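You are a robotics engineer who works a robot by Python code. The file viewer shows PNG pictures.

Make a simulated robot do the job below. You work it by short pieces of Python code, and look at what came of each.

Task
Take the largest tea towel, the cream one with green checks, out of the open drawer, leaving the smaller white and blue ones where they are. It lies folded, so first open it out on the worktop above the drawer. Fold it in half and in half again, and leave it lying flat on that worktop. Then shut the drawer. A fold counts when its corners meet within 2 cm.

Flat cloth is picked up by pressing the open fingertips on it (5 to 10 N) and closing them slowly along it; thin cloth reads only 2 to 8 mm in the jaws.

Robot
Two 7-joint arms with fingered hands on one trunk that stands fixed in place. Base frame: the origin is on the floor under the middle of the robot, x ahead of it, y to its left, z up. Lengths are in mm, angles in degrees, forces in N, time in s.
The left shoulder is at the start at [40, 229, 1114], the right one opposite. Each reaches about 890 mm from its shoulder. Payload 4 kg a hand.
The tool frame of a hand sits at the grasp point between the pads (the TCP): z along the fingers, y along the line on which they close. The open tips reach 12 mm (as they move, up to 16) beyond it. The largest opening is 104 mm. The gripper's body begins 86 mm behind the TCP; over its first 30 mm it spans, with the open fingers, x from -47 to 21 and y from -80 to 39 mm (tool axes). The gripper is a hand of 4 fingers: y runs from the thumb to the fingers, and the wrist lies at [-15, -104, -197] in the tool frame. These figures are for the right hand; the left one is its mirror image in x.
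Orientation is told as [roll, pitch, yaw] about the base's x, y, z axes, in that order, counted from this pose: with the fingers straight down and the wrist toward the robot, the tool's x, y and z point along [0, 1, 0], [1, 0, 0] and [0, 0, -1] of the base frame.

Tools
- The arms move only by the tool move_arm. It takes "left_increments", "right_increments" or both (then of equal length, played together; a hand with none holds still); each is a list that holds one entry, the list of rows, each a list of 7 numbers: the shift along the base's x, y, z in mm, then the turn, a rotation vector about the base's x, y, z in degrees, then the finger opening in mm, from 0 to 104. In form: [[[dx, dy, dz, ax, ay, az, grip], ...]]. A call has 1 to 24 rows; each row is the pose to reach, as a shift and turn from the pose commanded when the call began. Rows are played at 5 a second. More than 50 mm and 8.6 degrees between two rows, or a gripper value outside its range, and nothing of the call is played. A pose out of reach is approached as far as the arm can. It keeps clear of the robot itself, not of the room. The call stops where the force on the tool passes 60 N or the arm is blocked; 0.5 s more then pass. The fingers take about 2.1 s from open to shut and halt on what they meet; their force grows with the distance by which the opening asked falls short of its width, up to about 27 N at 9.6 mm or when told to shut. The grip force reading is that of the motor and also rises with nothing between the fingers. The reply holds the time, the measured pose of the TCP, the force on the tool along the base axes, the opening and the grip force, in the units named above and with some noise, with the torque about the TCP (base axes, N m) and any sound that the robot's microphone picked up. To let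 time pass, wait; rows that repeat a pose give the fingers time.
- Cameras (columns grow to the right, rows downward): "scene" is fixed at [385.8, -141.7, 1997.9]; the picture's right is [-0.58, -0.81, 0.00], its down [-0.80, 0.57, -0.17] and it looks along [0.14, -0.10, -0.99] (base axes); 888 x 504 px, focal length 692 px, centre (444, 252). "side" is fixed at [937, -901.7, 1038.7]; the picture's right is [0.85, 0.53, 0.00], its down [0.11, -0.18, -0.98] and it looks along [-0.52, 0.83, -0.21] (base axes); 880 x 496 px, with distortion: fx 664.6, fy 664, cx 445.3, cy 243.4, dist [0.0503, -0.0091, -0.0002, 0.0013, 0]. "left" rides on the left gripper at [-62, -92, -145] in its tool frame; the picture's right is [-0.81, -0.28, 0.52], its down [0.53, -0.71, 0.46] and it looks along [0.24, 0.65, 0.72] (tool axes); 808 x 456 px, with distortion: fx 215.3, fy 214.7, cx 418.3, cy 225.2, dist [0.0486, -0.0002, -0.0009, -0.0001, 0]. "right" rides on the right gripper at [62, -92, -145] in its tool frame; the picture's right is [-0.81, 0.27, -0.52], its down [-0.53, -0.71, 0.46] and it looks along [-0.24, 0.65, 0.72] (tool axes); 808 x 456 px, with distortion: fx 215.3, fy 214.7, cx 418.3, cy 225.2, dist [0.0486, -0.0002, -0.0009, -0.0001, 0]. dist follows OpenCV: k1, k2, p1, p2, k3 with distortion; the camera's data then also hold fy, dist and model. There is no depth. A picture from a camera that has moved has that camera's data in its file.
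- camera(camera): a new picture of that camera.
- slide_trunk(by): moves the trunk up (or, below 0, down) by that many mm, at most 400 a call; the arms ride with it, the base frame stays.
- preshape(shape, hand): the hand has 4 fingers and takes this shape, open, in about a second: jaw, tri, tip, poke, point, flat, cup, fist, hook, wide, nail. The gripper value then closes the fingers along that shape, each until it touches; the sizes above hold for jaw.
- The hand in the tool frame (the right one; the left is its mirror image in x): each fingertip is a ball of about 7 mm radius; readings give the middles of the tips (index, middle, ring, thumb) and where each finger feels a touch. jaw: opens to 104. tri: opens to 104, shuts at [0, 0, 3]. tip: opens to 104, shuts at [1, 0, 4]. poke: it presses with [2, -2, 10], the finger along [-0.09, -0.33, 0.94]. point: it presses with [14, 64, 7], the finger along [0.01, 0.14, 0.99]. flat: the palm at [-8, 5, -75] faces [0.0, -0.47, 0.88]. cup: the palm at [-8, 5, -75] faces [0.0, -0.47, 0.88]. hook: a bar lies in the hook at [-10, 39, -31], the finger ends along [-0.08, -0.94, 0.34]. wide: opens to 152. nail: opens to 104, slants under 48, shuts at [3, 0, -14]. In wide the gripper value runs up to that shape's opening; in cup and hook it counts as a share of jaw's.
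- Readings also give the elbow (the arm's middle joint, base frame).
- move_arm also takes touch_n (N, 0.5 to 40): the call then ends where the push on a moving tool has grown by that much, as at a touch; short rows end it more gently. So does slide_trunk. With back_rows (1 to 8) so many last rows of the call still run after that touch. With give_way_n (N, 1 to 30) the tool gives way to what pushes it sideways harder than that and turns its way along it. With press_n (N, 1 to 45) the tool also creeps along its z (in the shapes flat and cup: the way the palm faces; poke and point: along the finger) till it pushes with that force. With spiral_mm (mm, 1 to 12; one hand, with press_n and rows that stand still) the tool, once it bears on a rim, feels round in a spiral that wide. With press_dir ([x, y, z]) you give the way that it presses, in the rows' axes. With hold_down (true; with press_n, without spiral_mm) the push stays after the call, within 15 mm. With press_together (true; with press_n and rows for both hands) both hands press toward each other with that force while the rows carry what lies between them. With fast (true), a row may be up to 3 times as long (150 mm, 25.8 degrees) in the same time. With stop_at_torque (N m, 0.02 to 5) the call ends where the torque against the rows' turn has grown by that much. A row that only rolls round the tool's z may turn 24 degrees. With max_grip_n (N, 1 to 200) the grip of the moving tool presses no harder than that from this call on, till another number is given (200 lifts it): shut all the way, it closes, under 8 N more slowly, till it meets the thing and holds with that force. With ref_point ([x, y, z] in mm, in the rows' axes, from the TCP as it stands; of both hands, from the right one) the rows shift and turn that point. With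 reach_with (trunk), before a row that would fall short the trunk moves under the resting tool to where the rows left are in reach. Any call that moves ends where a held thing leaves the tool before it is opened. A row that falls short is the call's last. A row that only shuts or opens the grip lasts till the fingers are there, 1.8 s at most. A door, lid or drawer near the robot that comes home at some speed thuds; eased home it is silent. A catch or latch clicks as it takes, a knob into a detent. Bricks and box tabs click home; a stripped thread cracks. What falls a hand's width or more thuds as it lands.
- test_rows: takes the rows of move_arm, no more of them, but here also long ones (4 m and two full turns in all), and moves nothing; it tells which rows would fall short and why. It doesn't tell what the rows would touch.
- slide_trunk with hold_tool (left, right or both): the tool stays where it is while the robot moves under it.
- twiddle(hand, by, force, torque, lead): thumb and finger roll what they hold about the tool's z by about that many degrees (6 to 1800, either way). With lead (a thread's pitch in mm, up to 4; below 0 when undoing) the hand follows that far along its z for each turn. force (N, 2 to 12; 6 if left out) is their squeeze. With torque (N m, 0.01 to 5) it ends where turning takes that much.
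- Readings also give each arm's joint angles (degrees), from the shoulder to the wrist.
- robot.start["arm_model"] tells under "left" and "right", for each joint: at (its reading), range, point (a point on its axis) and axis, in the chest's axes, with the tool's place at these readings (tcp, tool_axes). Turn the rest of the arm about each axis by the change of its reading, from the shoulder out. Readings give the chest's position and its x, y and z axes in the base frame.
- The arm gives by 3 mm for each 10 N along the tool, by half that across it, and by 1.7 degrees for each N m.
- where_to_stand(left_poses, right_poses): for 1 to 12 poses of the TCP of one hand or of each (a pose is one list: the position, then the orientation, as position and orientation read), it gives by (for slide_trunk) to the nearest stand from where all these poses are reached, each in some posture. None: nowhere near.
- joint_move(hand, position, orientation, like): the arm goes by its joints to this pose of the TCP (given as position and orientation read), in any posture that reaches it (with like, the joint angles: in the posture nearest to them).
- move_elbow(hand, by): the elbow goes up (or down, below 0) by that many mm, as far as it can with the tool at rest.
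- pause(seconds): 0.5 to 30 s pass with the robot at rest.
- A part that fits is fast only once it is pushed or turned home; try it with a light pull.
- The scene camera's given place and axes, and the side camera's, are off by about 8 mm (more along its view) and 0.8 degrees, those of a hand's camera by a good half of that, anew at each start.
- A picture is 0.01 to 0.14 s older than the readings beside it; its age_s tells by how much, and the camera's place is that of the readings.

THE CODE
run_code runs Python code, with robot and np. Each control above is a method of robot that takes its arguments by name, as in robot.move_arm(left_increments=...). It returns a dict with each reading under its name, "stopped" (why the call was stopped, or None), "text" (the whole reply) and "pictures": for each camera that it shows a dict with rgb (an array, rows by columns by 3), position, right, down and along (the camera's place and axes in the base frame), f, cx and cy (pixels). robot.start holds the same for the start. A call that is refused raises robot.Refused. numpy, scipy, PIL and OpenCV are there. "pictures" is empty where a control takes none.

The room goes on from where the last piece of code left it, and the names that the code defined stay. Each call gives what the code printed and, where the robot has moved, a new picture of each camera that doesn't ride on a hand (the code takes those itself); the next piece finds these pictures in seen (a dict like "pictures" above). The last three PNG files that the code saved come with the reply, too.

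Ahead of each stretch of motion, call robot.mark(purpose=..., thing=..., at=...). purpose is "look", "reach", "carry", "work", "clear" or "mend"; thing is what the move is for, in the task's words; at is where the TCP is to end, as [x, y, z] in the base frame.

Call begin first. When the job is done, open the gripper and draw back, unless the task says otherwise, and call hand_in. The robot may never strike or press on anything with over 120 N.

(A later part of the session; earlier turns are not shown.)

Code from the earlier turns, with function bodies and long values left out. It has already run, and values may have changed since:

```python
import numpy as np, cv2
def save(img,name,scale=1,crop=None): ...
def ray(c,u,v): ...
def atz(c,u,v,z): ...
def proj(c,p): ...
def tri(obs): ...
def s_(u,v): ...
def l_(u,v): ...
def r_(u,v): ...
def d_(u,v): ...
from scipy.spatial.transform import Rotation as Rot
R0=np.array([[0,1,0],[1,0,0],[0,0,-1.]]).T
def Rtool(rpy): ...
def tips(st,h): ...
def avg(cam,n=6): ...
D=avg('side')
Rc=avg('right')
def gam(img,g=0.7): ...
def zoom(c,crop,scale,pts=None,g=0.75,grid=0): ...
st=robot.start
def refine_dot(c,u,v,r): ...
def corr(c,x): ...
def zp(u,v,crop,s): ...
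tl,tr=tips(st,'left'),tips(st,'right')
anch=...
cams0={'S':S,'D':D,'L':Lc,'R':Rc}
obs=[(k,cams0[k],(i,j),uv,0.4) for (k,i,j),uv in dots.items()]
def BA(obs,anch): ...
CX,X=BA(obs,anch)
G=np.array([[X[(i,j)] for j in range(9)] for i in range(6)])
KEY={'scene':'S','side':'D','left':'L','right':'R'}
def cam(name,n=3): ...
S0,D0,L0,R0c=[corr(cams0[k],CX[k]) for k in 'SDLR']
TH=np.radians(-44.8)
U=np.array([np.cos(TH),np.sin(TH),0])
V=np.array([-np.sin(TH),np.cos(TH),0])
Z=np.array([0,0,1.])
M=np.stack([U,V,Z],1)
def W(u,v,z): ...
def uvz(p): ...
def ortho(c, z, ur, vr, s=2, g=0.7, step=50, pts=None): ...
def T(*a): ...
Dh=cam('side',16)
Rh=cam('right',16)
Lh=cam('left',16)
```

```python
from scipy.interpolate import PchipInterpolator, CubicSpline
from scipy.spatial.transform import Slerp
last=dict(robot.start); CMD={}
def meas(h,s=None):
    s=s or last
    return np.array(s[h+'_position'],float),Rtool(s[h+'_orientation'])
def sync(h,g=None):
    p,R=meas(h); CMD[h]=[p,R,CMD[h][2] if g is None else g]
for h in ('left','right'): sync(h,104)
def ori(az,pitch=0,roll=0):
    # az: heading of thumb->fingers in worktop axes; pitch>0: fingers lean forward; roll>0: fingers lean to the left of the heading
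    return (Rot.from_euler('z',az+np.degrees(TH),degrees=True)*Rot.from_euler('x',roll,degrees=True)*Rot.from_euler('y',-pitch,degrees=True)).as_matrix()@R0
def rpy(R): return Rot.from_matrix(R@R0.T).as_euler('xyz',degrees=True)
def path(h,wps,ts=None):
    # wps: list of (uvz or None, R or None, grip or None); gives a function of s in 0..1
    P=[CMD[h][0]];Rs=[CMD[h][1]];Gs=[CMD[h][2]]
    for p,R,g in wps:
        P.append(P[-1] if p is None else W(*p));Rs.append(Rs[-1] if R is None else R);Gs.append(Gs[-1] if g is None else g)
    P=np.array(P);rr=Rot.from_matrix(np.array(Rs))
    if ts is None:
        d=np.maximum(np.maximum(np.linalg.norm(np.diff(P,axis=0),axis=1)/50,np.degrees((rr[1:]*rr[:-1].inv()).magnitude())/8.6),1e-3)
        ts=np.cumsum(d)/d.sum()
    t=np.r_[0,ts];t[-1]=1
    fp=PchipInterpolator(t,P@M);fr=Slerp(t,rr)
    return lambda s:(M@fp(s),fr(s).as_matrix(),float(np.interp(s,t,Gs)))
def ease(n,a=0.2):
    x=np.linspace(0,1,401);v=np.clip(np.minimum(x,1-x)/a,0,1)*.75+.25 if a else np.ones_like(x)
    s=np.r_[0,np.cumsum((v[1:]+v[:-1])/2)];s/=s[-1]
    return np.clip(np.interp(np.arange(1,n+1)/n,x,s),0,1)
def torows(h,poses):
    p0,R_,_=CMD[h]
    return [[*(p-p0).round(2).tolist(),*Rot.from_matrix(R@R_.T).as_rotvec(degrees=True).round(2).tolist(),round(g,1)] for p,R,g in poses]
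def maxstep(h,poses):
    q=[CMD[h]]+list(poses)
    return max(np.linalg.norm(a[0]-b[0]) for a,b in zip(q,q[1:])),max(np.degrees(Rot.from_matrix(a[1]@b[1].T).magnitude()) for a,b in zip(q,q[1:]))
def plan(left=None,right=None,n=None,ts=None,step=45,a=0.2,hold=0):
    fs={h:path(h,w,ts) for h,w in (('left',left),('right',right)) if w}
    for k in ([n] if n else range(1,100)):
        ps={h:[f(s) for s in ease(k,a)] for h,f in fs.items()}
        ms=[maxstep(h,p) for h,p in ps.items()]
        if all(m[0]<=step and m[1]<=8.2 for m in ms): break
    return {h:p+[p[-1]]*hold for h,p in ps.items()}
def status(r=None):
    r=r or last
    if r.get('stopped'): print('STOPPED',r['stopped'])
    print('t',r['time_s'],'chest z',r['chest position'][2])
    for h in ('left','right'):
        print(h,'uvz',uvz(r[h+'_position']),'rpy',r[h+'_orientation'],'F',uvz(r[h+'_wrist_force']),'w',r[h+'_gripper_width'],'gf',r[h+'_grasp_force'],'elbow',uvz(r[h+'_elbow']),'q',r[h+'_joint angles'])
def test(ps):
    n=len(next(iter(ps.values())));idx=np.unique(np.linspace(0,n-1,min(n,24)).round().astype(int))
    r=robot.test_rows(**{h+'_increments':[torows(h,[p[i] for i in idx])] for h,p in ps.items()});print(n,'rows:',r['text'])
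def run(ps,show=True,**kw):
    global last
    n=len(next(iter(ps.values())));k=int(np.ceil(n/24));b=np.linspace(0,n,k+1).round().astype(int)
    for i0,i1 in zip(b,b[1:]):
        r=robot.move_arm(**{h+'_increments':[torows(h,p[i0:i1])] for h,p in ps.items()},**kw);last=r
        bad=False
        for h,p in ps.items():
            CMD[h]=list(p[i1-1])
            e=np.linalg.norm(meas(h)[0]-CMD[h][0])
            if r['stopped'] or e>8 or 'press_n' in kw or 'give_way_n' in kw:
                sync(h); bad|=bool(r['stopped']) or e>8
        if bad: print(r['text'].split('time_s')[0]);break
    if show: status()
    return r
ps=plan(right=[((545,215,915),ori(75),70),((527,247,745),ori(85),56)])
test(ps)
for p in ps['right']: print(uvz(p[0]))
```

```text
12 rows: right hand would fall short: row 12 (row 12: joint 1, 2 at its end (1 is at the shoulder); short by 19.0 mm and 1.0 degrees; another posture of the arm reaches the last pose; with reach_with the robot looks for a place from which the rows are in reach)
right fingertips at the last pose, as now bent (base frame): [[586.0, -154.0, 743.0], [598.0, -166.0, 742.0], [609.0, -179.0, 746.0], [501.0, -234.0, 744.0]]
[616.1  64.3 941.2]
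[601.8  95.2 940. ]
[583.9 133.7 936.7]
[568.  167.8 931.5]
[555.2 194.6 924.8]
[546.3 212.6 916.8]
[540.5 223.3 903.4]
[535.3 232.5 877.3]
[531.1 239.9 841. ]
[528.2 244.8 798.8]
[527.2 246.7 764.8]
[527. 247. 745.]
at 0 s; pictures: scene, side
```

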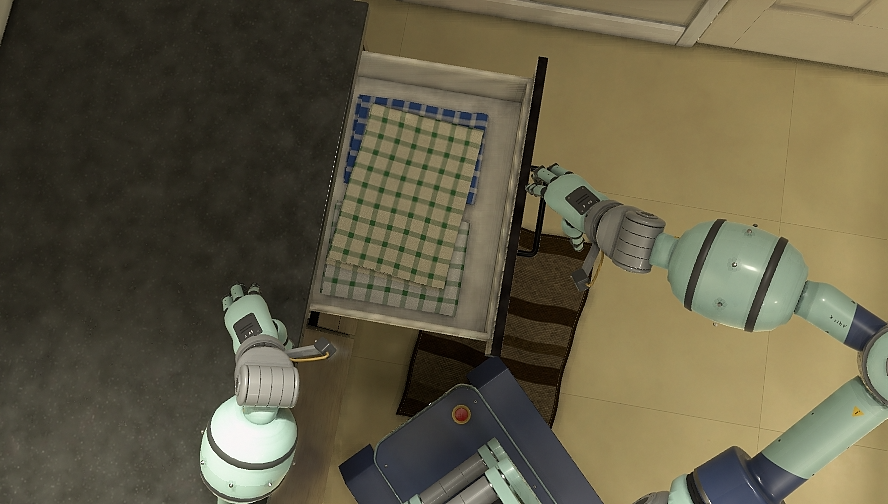

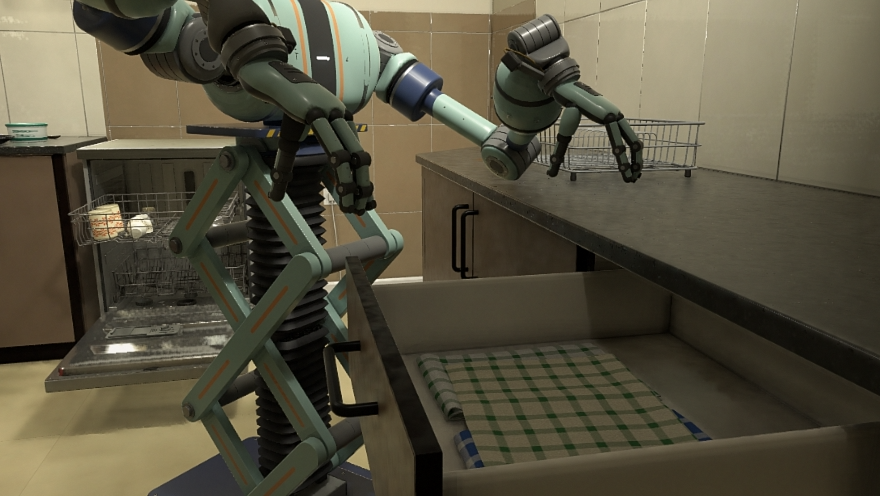

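```python
AM=robot.start['arm_model']
def rv(a,th):
    K=np.array([[0,-a[2],a[1]],[a[2],0,-a[0]],[-a[1],a[0],0]]);return np.eye(3)+np.sin(th)*K+(1-np.cos(th))*K@K
AX={h:np.array(AM[h]['axis'])/np.linalg.norm(AM[h]['axis'],axis=1)[:,None] for h in AM}
PT={h:np.array(AM[h]['point']) for h in AM}
def fk(h,q,cz=None,full=False):
    m=AM[h];C=np.array(last['chest axes']).T;cp=np.array(last['chest position'],float)
    if cz is not None: cp[2]=cz
    R=C.copy();t=cp.copy();pts=[];axs=[]
    for i in range(7):
        pts.append(R@PT[h][i]+t);axs.append(R@AX[h][i])
        Ri=rv(AX[h][i],np.radians(q[i]-m['at'][i]));t=t+R@(PT[h][i]-Ri@PT[h][i]);R=R@Ri
    p=R@np.array(m['tcp'])+t;Rt=R@np.array(m['tool_axes']).T
    return (p,Rt,np.array(pts),np.array(axs)) if full else (p,Rt)
def ik(h,p,R,q0,cz=None,it=80,margin=4,qn=None):
    q=np.array(q0,float);rg=np.array(AM[h]['range']);lo,hi=rg[:,0]+margin,rg[:,1]-margin
    for i in range(it):
        pp,RR,pts,axs=fk(h,q,cz,True)
        e=np.r_[p-pp,200*Rot.from_matrix(R@RR.T).as_rotvec()]
        if np.linalg.norm(e)<0.3: break
        J=np.vstack([np.cross(axs,pp-pts).T,200*axs.T])
        for _ in range(2):
            dq=np.degrees(J.T@np.linalg.solve(J@J.T+100*np.eye(6),e))
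            blk=((q<=lo+1e-6)&(dq<0))|((q>=hi-1e-6)&(dq>0))
            if not blk.any(): break
            J[:,blk]=0
        dq*=min(1,15/max(abs(dq).max(),1e-9));q=np.clip(q+dq,lo,hi)
    return q,np.linalg.norm(e)
rng=np.random.default_rng(0)
def sols(h,p,R,cz=None,n=40):
    rg=np.array(AM[h]['range']);out=[]
    for i in range(n):
        q,e=ik(h,p,R,rg[:,0]+(rg[:,1]-rg[:,0])*(.15+.7*rng.random(7)),cz)
        if e<1.5: out.append(q)
    return out
for h in AM: print(fk(h,last[h+'_joint angles'])[0],last[h+'_position'])
ss=sols('right',W(527,247,700),ori(85),n=60)
ss.sort(key=lambda q:fk('right',q,None,True)[2][3][2])
for q in ss: print(q.round(0),uvz(fk('right',q,None,True)[2][3]))
```

```text
[583.01112418  47.68683986 938.15637179] [594.8, 47.4, 930.1]
[ 462.06510634 -406.75411209  948.00198238] [475.7, -407.2, 941.4]
[  19.   -0.    8.   95. -156.   88.  137.] [291.6 -38.2 797.9]
[ 19.   5.   3.  95.  28. -85. -38.] [309.  -59.7 798.2]
[  19.    5.    2.   95. -151.   85.  142.] [311.  -61.8 798.5]
[  19.   -3.   11.   95. -158.   89.  134.] [282.4 -25.9 799.1]
[  18.    8.   -1.   95. -149.   83.  145.] [321.9 -74.  800.3]
[ 19.  12.  -5.  95.  34. -81. -32.] [336.4 -89.1 804.2]
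[ 22. -12.  21.  95.  12. -92. -56.] [253.7  18.8 810.7]
[ 19.  18. -10.  95.  38. -77. -27.] [ 357.5 -108.5  812.8]
[ 24. -16.  25.  95.   9. -93. -60.] [244.8  35.7 818.1]
[ 24. -17.  27.  95.   7. -93. -62.] [241.4  42.6 821.6]
[ 24. -17.  27.  95.   7. -93. -62.] [241.2  43.  821.7]
[ 25. -18.  28.  95.   6. -93. -63.] [239.   47.6 824.2]
[  23.   29.  -24.   95. -134.   69.  163.] [ 403.9 -142.8  842.8]
[  23.   29.  -24.   95. -134.   69.  163.] [ 404.7 -143.2  843.5]
[ 24.  30. -25.  95.  47. -68. -16.] [ 407.9 -145.2  846.2]
[ 24.  31. -27.  95.  48. -67. -15.] [ 413.3 -148.3  850.8]
[  26.   34.  -31.   95. -130.   64.  168.] [ 425.6 -154.4  862.1]
[ 32.  40. -42.  95.  54. -58.  -6.] [ 452.5 -164.9  891.6]
[ 37.  44. -50.  95.  56. -53.  -3.] [ 468.6 -168.4  912.9]
[ 53.  49. -74.  95.  61. -42.   7.] [ 502.5 -165.3  970.6]
[  63.   50.  -89.   95. -117.   36. -168.] [ 516.1 -156.7 1003. ]
[  63.   50.  -89.   95. -117.   36. -168.] [ 516.1 -156.6 1003.1]
[  64.   50.  -90.   95. -117.   35. -168.] [ 517.2 -155.6 1006.1]
[  64.   50.  -90.   95. -117.   35. -167.] [ 517.4 -155.3 1006.8]
[  73.   50. -102.   95.   64.  -30.   18.] [ 525.6 -144.2 1034. ]
[  77.   49. -108.   95.   64.  -27.   21.] [ 528.7 -137.4 1047.6]
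[  80.   48. -114.   95.   64.  -24.   24.] [ 530.8 -130.4 1060.1]
[  88.   45. -125.   95.   62.  -19.   31.] [ 533.2 -113.4 1085.5]
[  95.   40. -138.   95.   52.  -12.   48.] [ 531.6  -86.1 1117.8]
[  98.   38. -143.   95.   41.   -9.   63.] [ 529.1  -72.8 1130.7]
[  98.   38. -143.   95. -139.    9. -117.] [ 529.1  -72.8 1130.7]
[  98.   38. -143.   95. -139.    9. -117.] [ 529.1  -72.8 1130.7]
[  98.   38. -143.   95. -139.    9. -117.] [ 529.1  -72.8 1130.7]
[  98.   38. -143.   95.   41.   -9.   63.] [ 529.1  -72.8 1130.7]
[  98.   38. -143.   95.   41.   -9.   63.] [ 529.1  -72.7 1130.7]
at 0 s; pictures: none, as the robot has not moved
```

```python
q0=np.array(last['right_joint angles'])
for zz,qs in [(880,[63,60,-75,105,63,-45,12]),(880,[50,60,-55,105,63,-55,12]),(880,[40,60,-40,105,63,-55,12])]:
    q1,e=ik('right',W(530,235,zz),ori(85),qs);print(q1.round(0),e)
    for s in np.linspace(0,1,9):
        p,R,pts,_=fk('right',q0+(q1-q0)*s,None,True)
        print('  ',uvz(p),rpy(R).round(0),'thumb',uvz(p+R@[0,-60,2]),'elbow',uvz(pts[3]))
```

```text
[ 72.  57. -73. 108.  75. -58.  10.] 0.1415552698579541
   [614.5  37.  948. ] [ 0. -1.  0.] thumb [572.   -5.4 945.2] elbow [ 440.9 -326.3 1253.6]
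   [628.6  16.1 936.1] [ 3. -1. -2.] thumb [584.5 -24.6 932.7] elbow [ 437.6 -353.4 1214.3]
   [632.3  12.5 916.9] [ 5. -1. -2.] thumb [588.2 -28.2 913.5] elbow [ 439.8 -366.1 1171.2]
   [627.7  27.  895.8] [ 8. -1.  1.] thumb [585.4 -15.5 892.6] elbow [ 447.8 -363.9 1128.9]
   [616.3  57.2 877.9] [10. -1.  5.] thumb [577.6  11.3 874.9] elbow [ 460.9 -347.6 1091.6]
   [599.2  98.5 866.8] [10. -1. 12.] thumb [566.3  48.4 863.6] elbow [ 477.6 -318.9 1063.5]
   [577.7 145.4 863.9] [ 9. -1. 21.] thumb [552.5  91.  860.4] elbow [ 495.8 -280.3 1047.3]
   [553.7 192.3 868.8] [ 6. -1. 30.] thumb [538.  134.4 865.4] elbow [ 512.9 -235.1 1045. ]
   [529.9 234.9 880. ] [ 0. -0. 40.] thumb [524.7 175.2 878. ] elbow [ 526.4 -186.6 1057. ]
[ 59.  54. -55. 108.  71. -67.   7.] 0.21818435587250312
   [614.5  37.  948. ] [ 0. -1.  0.] thumb [572.   -5.4 945.2] elbow [ 440.9 -326.3 1253.6]
   [628.4  18.9 936.5] [ 2. -1. -1.] thumb [584.9 -22.3 933.1] elbow [ 440.2 -351.5 1212.1]
   [633.1  15.4 918.3] [ 4. -1. -1.] thumb [589.9 -26.1 915. ] elbow [ 443.4 -363.1 1167.2]
   [630.2  27.6 898. ] [ 5. -1.  2.] thumb [588.8 -15.8 895.2] elbow [ 450.8 -360.7 1122.5]
   [620.6  54.3 880.1] [ 7. -0.  6.] thumb [582.8   7.8 877.6] elbow [ 462.  -344.8 1081.7]
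   [605.2  92.6 868. ] [ 7. -0. 13.] thumb [572.8  42.2 865.6] elbow [ 475.9 -316.6 1048. ]
   [584.3 138.4 863.9] [ 7. -1. 21.] thumb [559.3  83.9 861.3] elbow [ 490.9 -278.1 1024.1]
   [558.8 187.2 868.1] [ 4. -1. 30.] thumb [543.  129.3 865.5] elbow [ 505.2 -231.6 1011.8]
   [529.8 235.  880. ] [ 0.  0. 40.] thumb [524.6 175.2 878. ] elbow [ 516.6 -179.9 1012.1]
[ 52.  50. -46. 108.  68. -72.   5.] 0.0032590824530857295
   [614.5  37.  948. ] [ 0. -1.  0.] thumb [572.   -5.4 945.2] elbow [ 440.9 -326.3 1253.6]
   [628.3  20.5 936.4] [ 1. -1. -1.] thumb [585.1 -21.  933.1] elbow [ 441.7 -350.7 1209.9]
   [633.5  17.4 918.5] [ 3. -1. -0.] thumb [590.8 -24.6 915.3] elbow [ 445.5 -361.7 1162.8]
   [631.3  28.9 898.5] [ 4. -1.  2.] thumb [590.4 -15.  895.8] elbow [ 452.7 -358.7 1115.9]
   [622.5  54.3 880.6] [ 5. -0.  7.] thumb [585.1   7.3 878.3] elbow [ 462.7 -342.3 1072.3]
   [607.6  91.2 868.1] [ 6. -0. 13.] thumb [575.6  40.5 866. ] elbow [ 474.7 -313.4 1035.2]
   [587.  136.3 863.4] [ 5. -0. 21.] thumb [562.2  81.7 861.2] elbow [ 487.3 -273.9 1007.2]
   [560.9 185.5 867.5] [ 4. -0. 30.] thumb [545.2 127.6 865.1] elbow [ 499.  -225.9  990. ]
   [530. 235. 880.] [-0.  0. 40.] thumb [524.8 175.2 878. ] elbow [ 507.8 -172.2  984.6]
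at 0 s; pictures: none, as the robot has not moved
```

```python
def jmove(h,p,R,like=None):
    global last
    kw={} if like is None else {'like':[float(x) for x in like]}
    r=robot.joint_move(hand=h,position=W(*p).tolist(),orientation=rpy(R).tolist(),**kw);last=r
    CMD[h]=[W(*p),R,CMD[h][2]]
    if r['stopped']: sync(h)
    status();return r
def mark(purpose,thing,p): robot.mark(purpose=purpose,thing=thing,at=W(*p).round(0).tolist())
TOWEL='cream tea towel with green checks'
q1,e=ik('right',W(530,235,925),ori(85),[65,60,-68,110,70,-60,10]);print(q1,e)
mark('reach',TOWEL,(526,250,705))
r=jmove('right',(530,235,925),ori(85),q1)
R1=avg('right');S1=avg('scene');D1=avg('side');st1=last
ps=plan(right=[((526,250,735),ori(85),56)]);test(ps)
if not r['stopped']:
    run(ps);R2=avg('right');D2=avg('side');st2=last
    print(last['right_fingertips'],uvz(tips(last,'right')))
    save(zoom(corr(R2,CX['R']),(150,80,600,456),3,tips(last,'right')),'a.png')
    save(zoom(corr(D2,CX['D']),(350,220,650,460),4,tips(last,'right')),'b.png')
```

```text
[ 71.5319277   56.18575854 -64.73007708 108.41804822  77.3207571
 -65.82112804   9.67932523] 0.06081148286900867
t 3.9 chest z 1111.6
left uvz [388.4 453.  930.3] rpy [0.0, 0.1, 0.1] F [-0.9  0.4  0.1] w 103.5 gf 0.1 elbow [ 44.6 431.6 943.6] q [56.7, 10.9, -41.7, 100.9, 21.5, -107.3, 45.2]
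right uvz [531.6 234.9 923.7] rpy [-0.2, 0.1, 40.3] F [-0.2 -0.6 -0.3] w 103.4 gf 0.0 elbow [ 528.1 -189.4 1059.6] q [71.5, 57.8, -63.8, 111.7, 76.9, -66.4, 11.2]
5 rows: every row is in reach
right fingertips at the last pose, as now bent (base frame): [[590.0, -151.0, 732.0], [602.0, -164.0, 731.0], [612.0, -177.0, 735.0], [504.0, -231.0, 733.0]]
t 6.0 chest z 1113.5
left uvz [388.3 453.1 930.2] rpy [0.0, 0.1, 0.1] F [ 0.4 -0.4  0.3] w 103.5 gf 0.0 elbow [ 46.  432.5 945.8] q [56.5, 11.0, -41.8, 100.9, 21.4, -107.1, 45.2]
right uvz [526.9 251.  735.4] rpy [-0.2, 0.0, 40.3] F [-0.5 -0.4 -0.6] w 55.5 gf 0.1 elbow [ 506.3 -178.2  984.5] q [53.7, 52.0, -70.9, 101.9, 60.1, -47.2, 9.7]
[[6.2, 34.9, 3.9], [-10.7, 35.8, 4.0], [-26.7, 36.5, -0.3], [0.3, -36.0, 3.6]] [[523.7 286.3 731.5]
 [540.6 285.7 731.4]
 [556.6 285.  735.8]
 [523.5 215.1 731.8]]
at 6 s; pictures: scene, side, a.png, b.png
```

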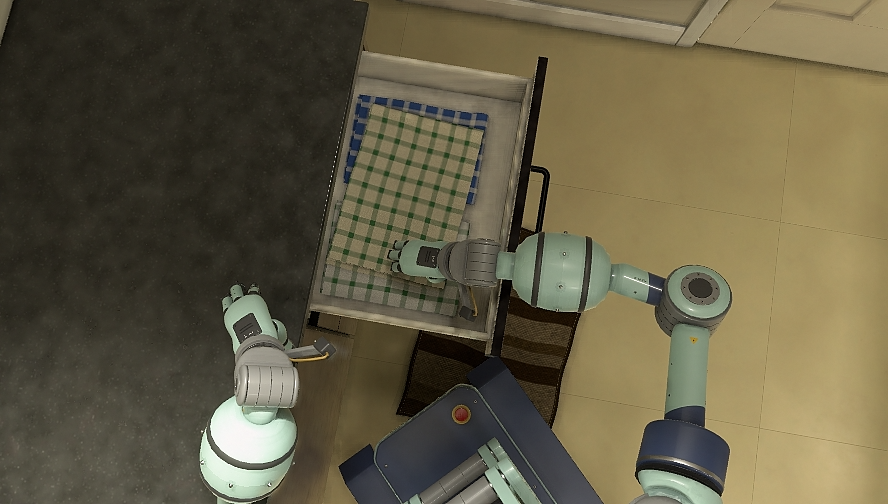

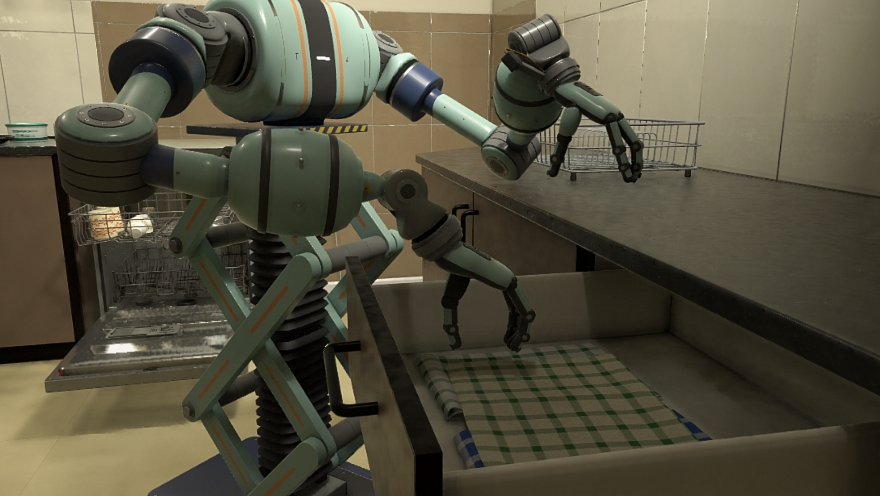

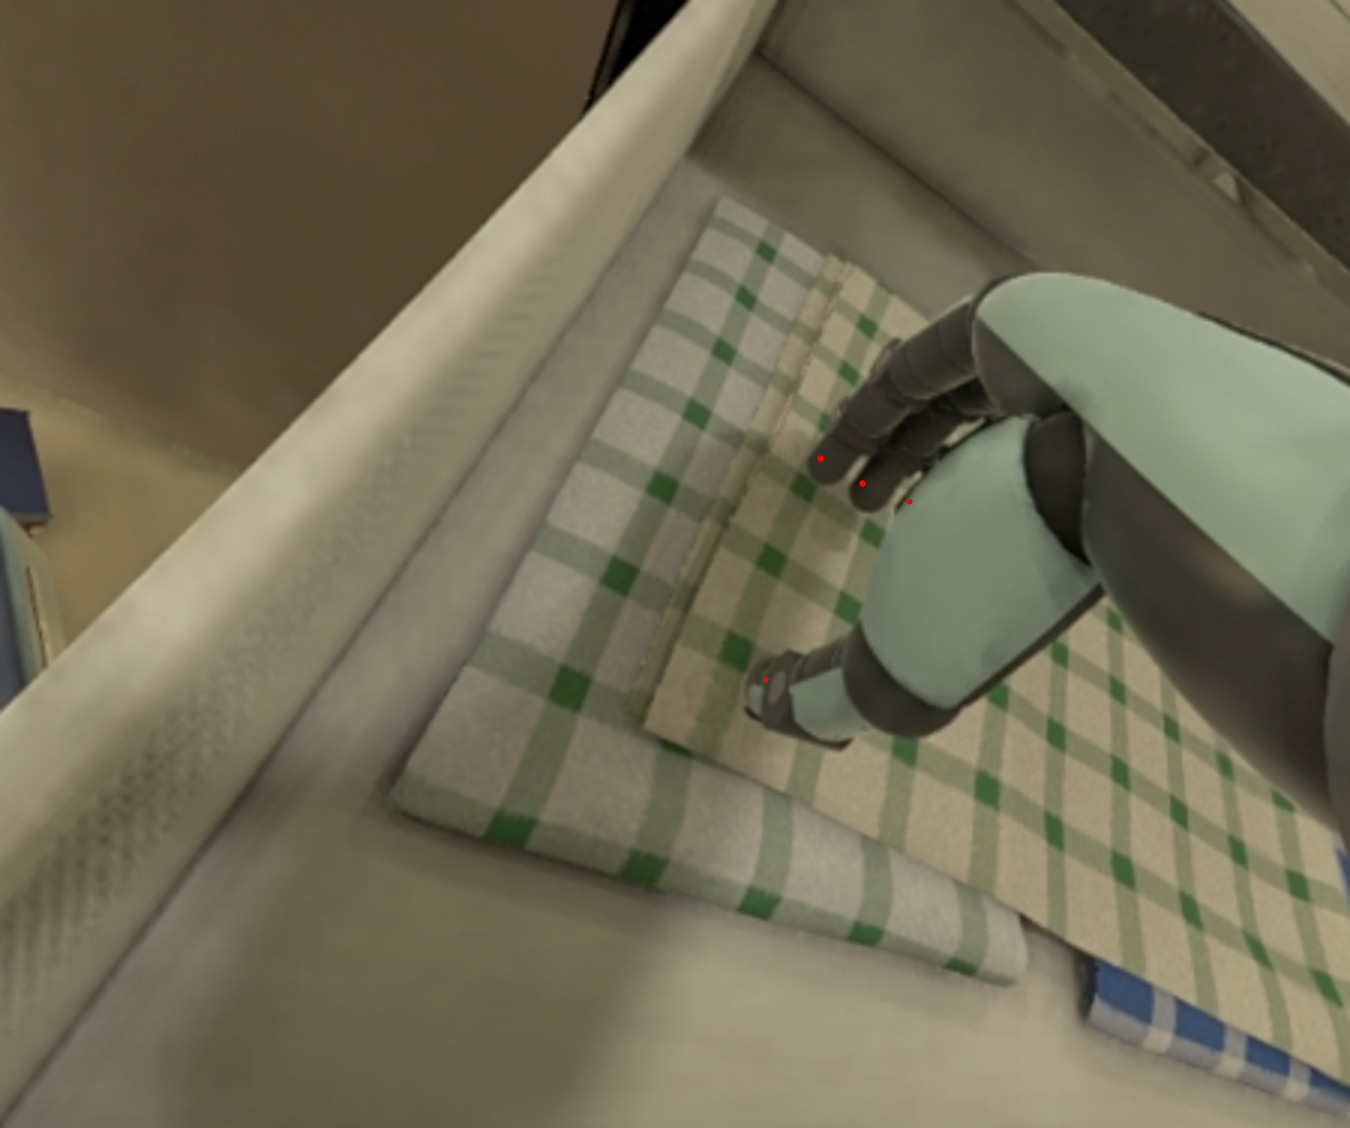

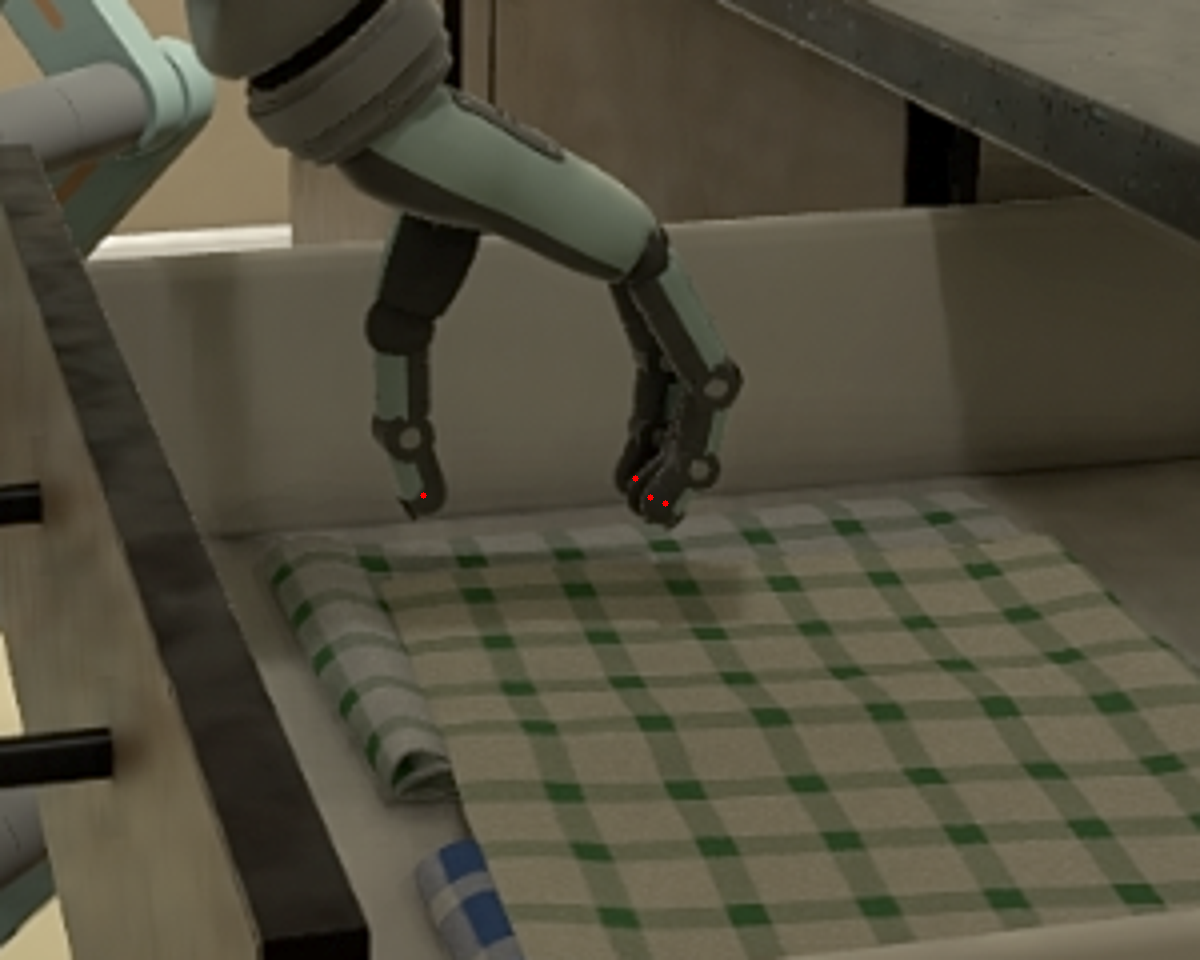

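```python
R2c=cam('right',16)
save(zoom(R2c,(340,150,460,350),7,g=0.8),'a.png')
save(ortho(R2c,696.5,(460,660),(160,450),4,step=20,pts=uvz(tips(last,'right'))),'b.png')
```

```text
at 6 s; pictures: a.png, b.png
```

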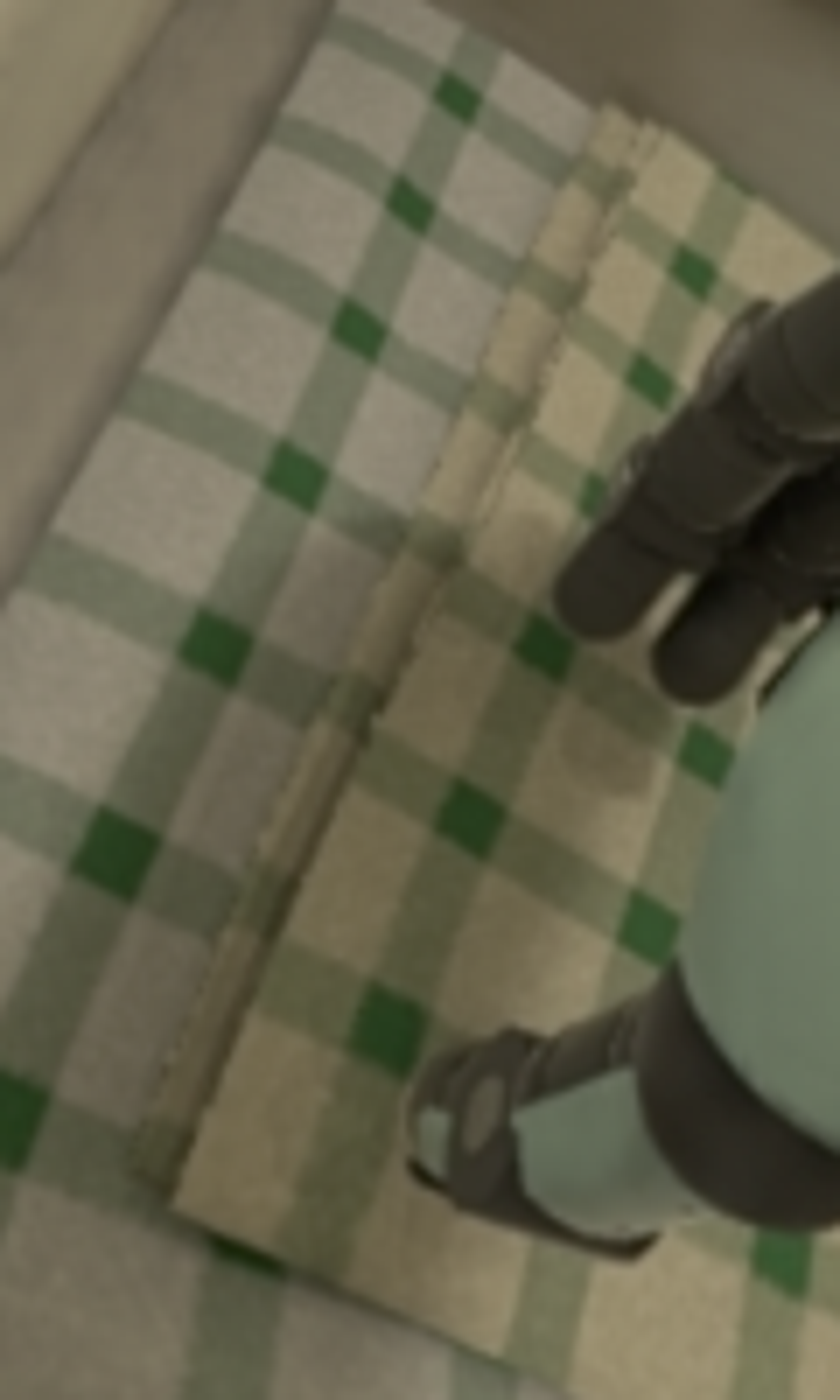

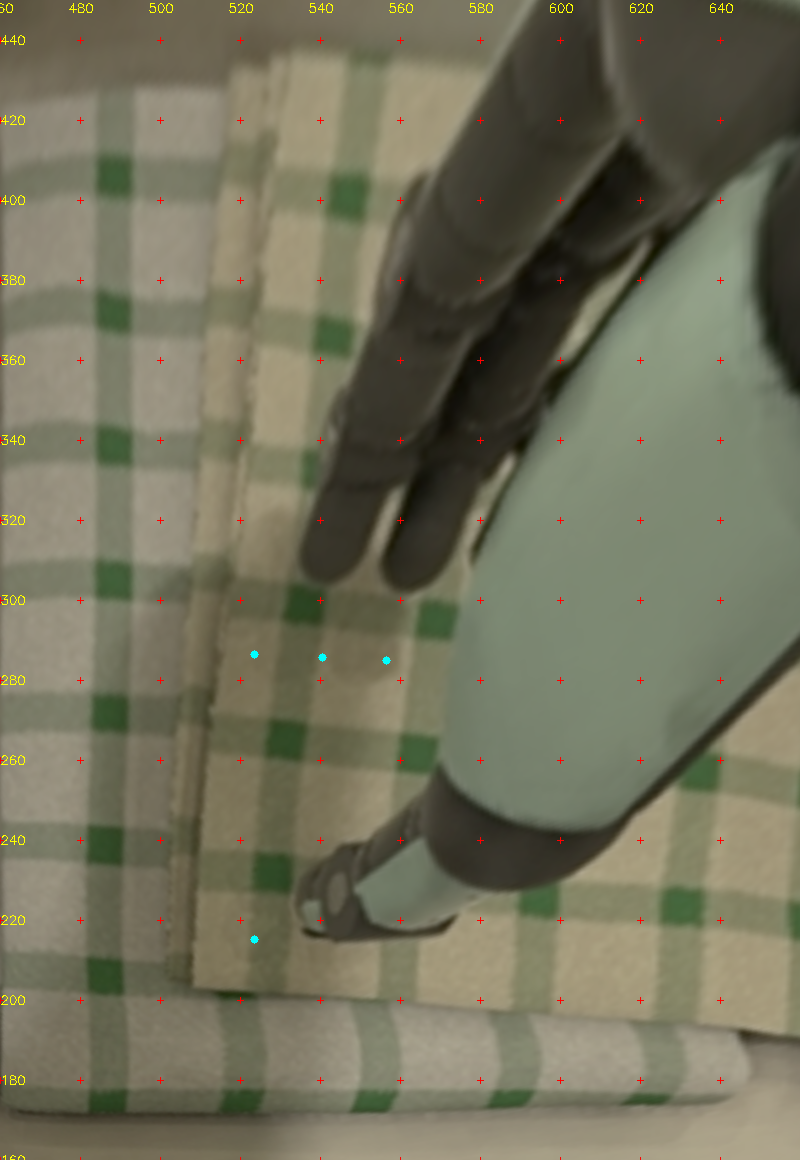

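```python
def line(h,p,n,R=None,g=None): return plan(**{h:[(p,R,g)]},n=n,a=0)
r=run(plan(right=[((528,250,714),None,None),((528,250,694),None,None)],n=14,ts=[4/14,1],a=0),touch_n=3)
print(r['text'])
R3=cam('right');D3=cam('side')
save(zoom(R3,(300,130,520,370),5,tips(last,'right')),'a.png')
save(zoom(D3,(400,300,580,450),6,tips(last,'right')),'b.png')
```

```text
STOPPED stopped in row 10 (right hand): the force on the tool changed by as much as was asked; the commanded pose now lies on the row's line, as far along as the tool got
t 8.7 chest z 1113.5
left uvz [388.4 453.2 930. ] rpy [0.0, 0.1, 0.1] F [0.3 0.4 0.1] w 103.5 gf 0.0 elbow [ 46.  432.5 945.8] q [56.5, 11.0, -41.8, 100.9, 21.4, -107.1, 45.2]
right uvz [528.  249.5 703.1] rpy [-0.2, 0.0, 40.3] F [ 0.4 -0.4  2.4] w 56.0 gf 0.1 elbow [ 503.  -172.   967.9] q [50.9, 50.6, -71.5, 98.5, 58.5, -43.8, 8.3]
time_s: 8.7
left_position: [594.9, 47.9, 930.0]
left_orientation: [0.0, 0.1, 0.1]
left_wrist_force: [0.5, 0.1, 0.1]
left_wrist_torque: [0.01, -0.01, -0.03]
left_gripper_width: 103.5
left_grasp_force: 0.0
left_shape: jaw
left_fingertips: [[-5.5, 57.5, 3.9], [11.2, 59.4, 4.2], [28.5, 60.2, 0.5], [0.4, -58.9, 2.6]]
left_joint angles: [56.5, 11.0, -41.8, 100.9, 21.4, -107.1, 45.2]
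left_elbow: [337.4, 274.5, 945.8]
right_position: [550.5, -195.0, 703.1]
right_orientation: [-0.2, 0.0, 40.3]
right_wrist_force: [0.0, -0.5, 2.4]
right_wrist_torque: [0.02, -0.05, -0.01]
right_gripper_width: 56.0
right_grasp_force: 0.1
right_shape: jaw
right_fingertips: [[6.2, 34.9, 3.9], [-10.7, 35.8, 4.0], [-26.7, 36.5, -0.3], [0.3, -36.0, 3.6]]
right_joint angles: [50.9, 50.6, -71.5, 98.5, 58.5, -43.8, 8.3]
right_elbow: [235.7, -476.5, 967.9]
right joints allow a turn about the tool's z of: [170.0, -160.0]
trunk travel left (down, up): [-319.0, 188.0]
chest position: [15.9, -0.9, 1113.5]
chest axes: [[0.9999, 0.0, -0.0136], [0.0, 1.0, 0.0], [0.0136, 0.0, 0.9999]]
stopped in row 10 (right hand): the force on the tool changed by as much as was asked; the commanded pose now lies on the row's line, as far along as the tool got
at 9 s; pictures: scene, side, a.png, b.png
```

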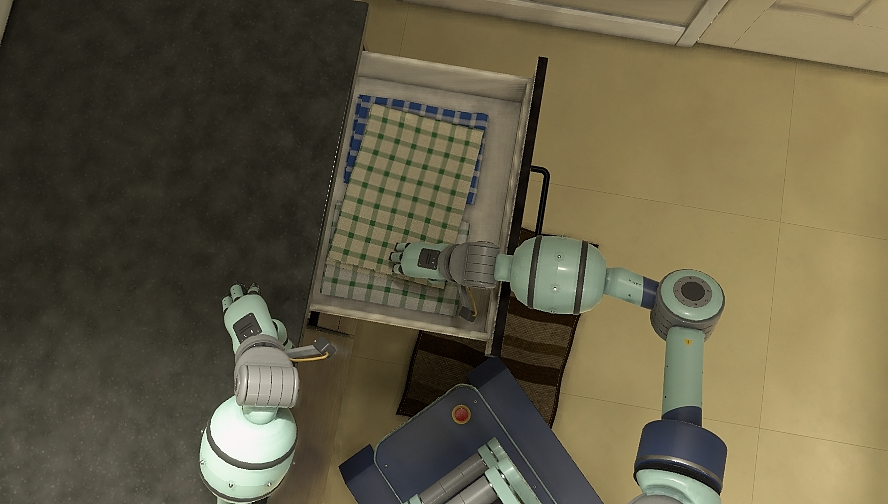

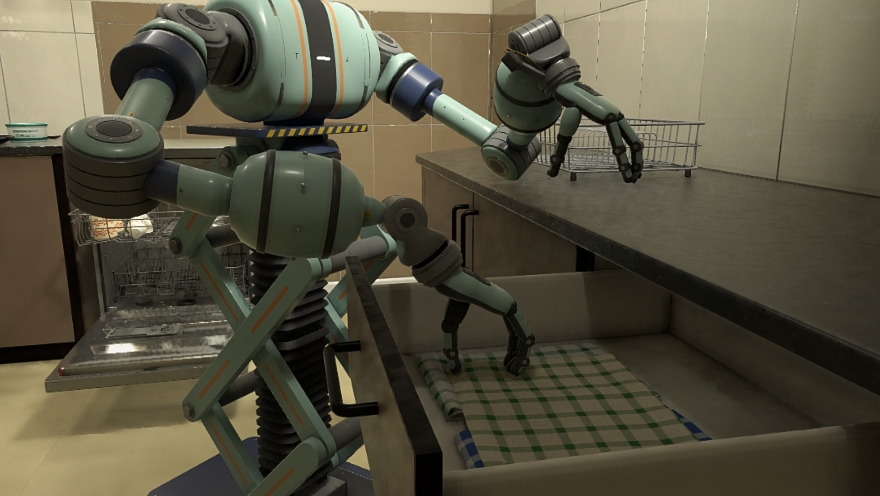

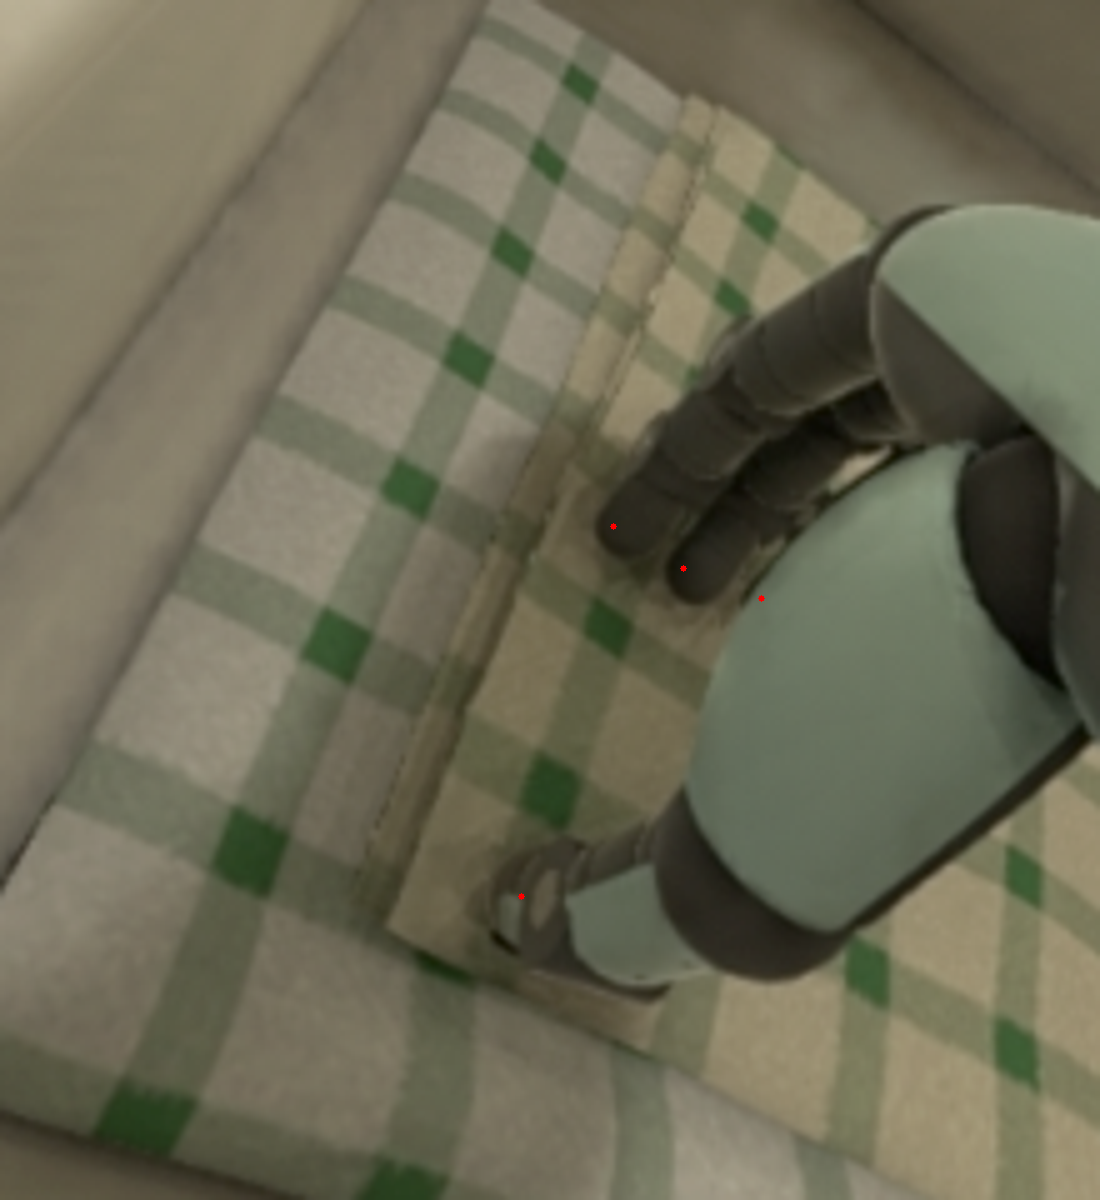

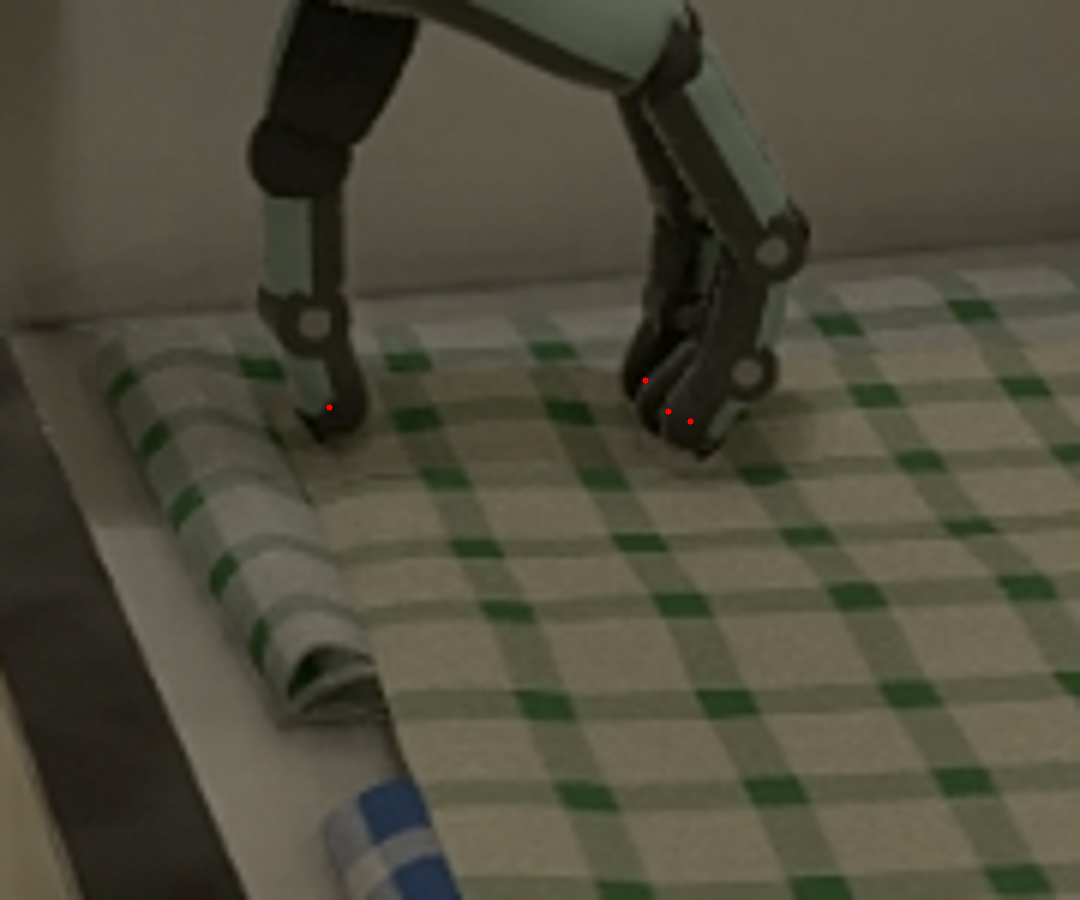

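```python
mark('work',TOWEL,(530,275,703))
def close_step(h,g1,n,keep='fingers',**kw):
    p,R,g0=CMD[h];s={'fingers':.5,'mid':0,'thumb':-.5}[keep]
    ps={h:[(p+R[:,1]*s*(g0-g),R,g) for g in np.linspace(g0,g1,n+1)[1:]]}
    return run(ps,**kw)
r=close_step('right',30,7,press_n=3)
print(last['right_fingertips'])
R3=cam('right');D3=cam('side')
save(zoom(R3,(300,130,520,370),5),'a.png')
save(zoom(D3,(400,300,580,450),6),'b.png')
```

```text
t 10.6 chest z 1113.5
left uvz [389.4 455.2 930.1] rpy [0.0, 0.1, 0.1] F [ 0.5  0.6 -0.6] w 103.5 gf 0.1 elbow [ 46.  432.5 945.8] q [56.5, 11.0, -41.8, 100.9, 21.4, -107.1, 45.2]
right uvz [528.7 263.5 703.5] rpy [-0.2, 0.0, 40.3] F [0.3 0.6 3.6] w 29.1 gf 0.0 elbow [ 500.6 -160.6  967.5] q [51.7, 48.4, -71.5, 96.4, 58.7, -44.4, 7.9]
[[6.7, 20.7, 3.6], [-10.8, 22.2, 4.0], [-27.4, 21.4, -0.2], [0.4, -24.7, 2.3]]
at 11 s; pictures: scene, side, a.png, b.png
```

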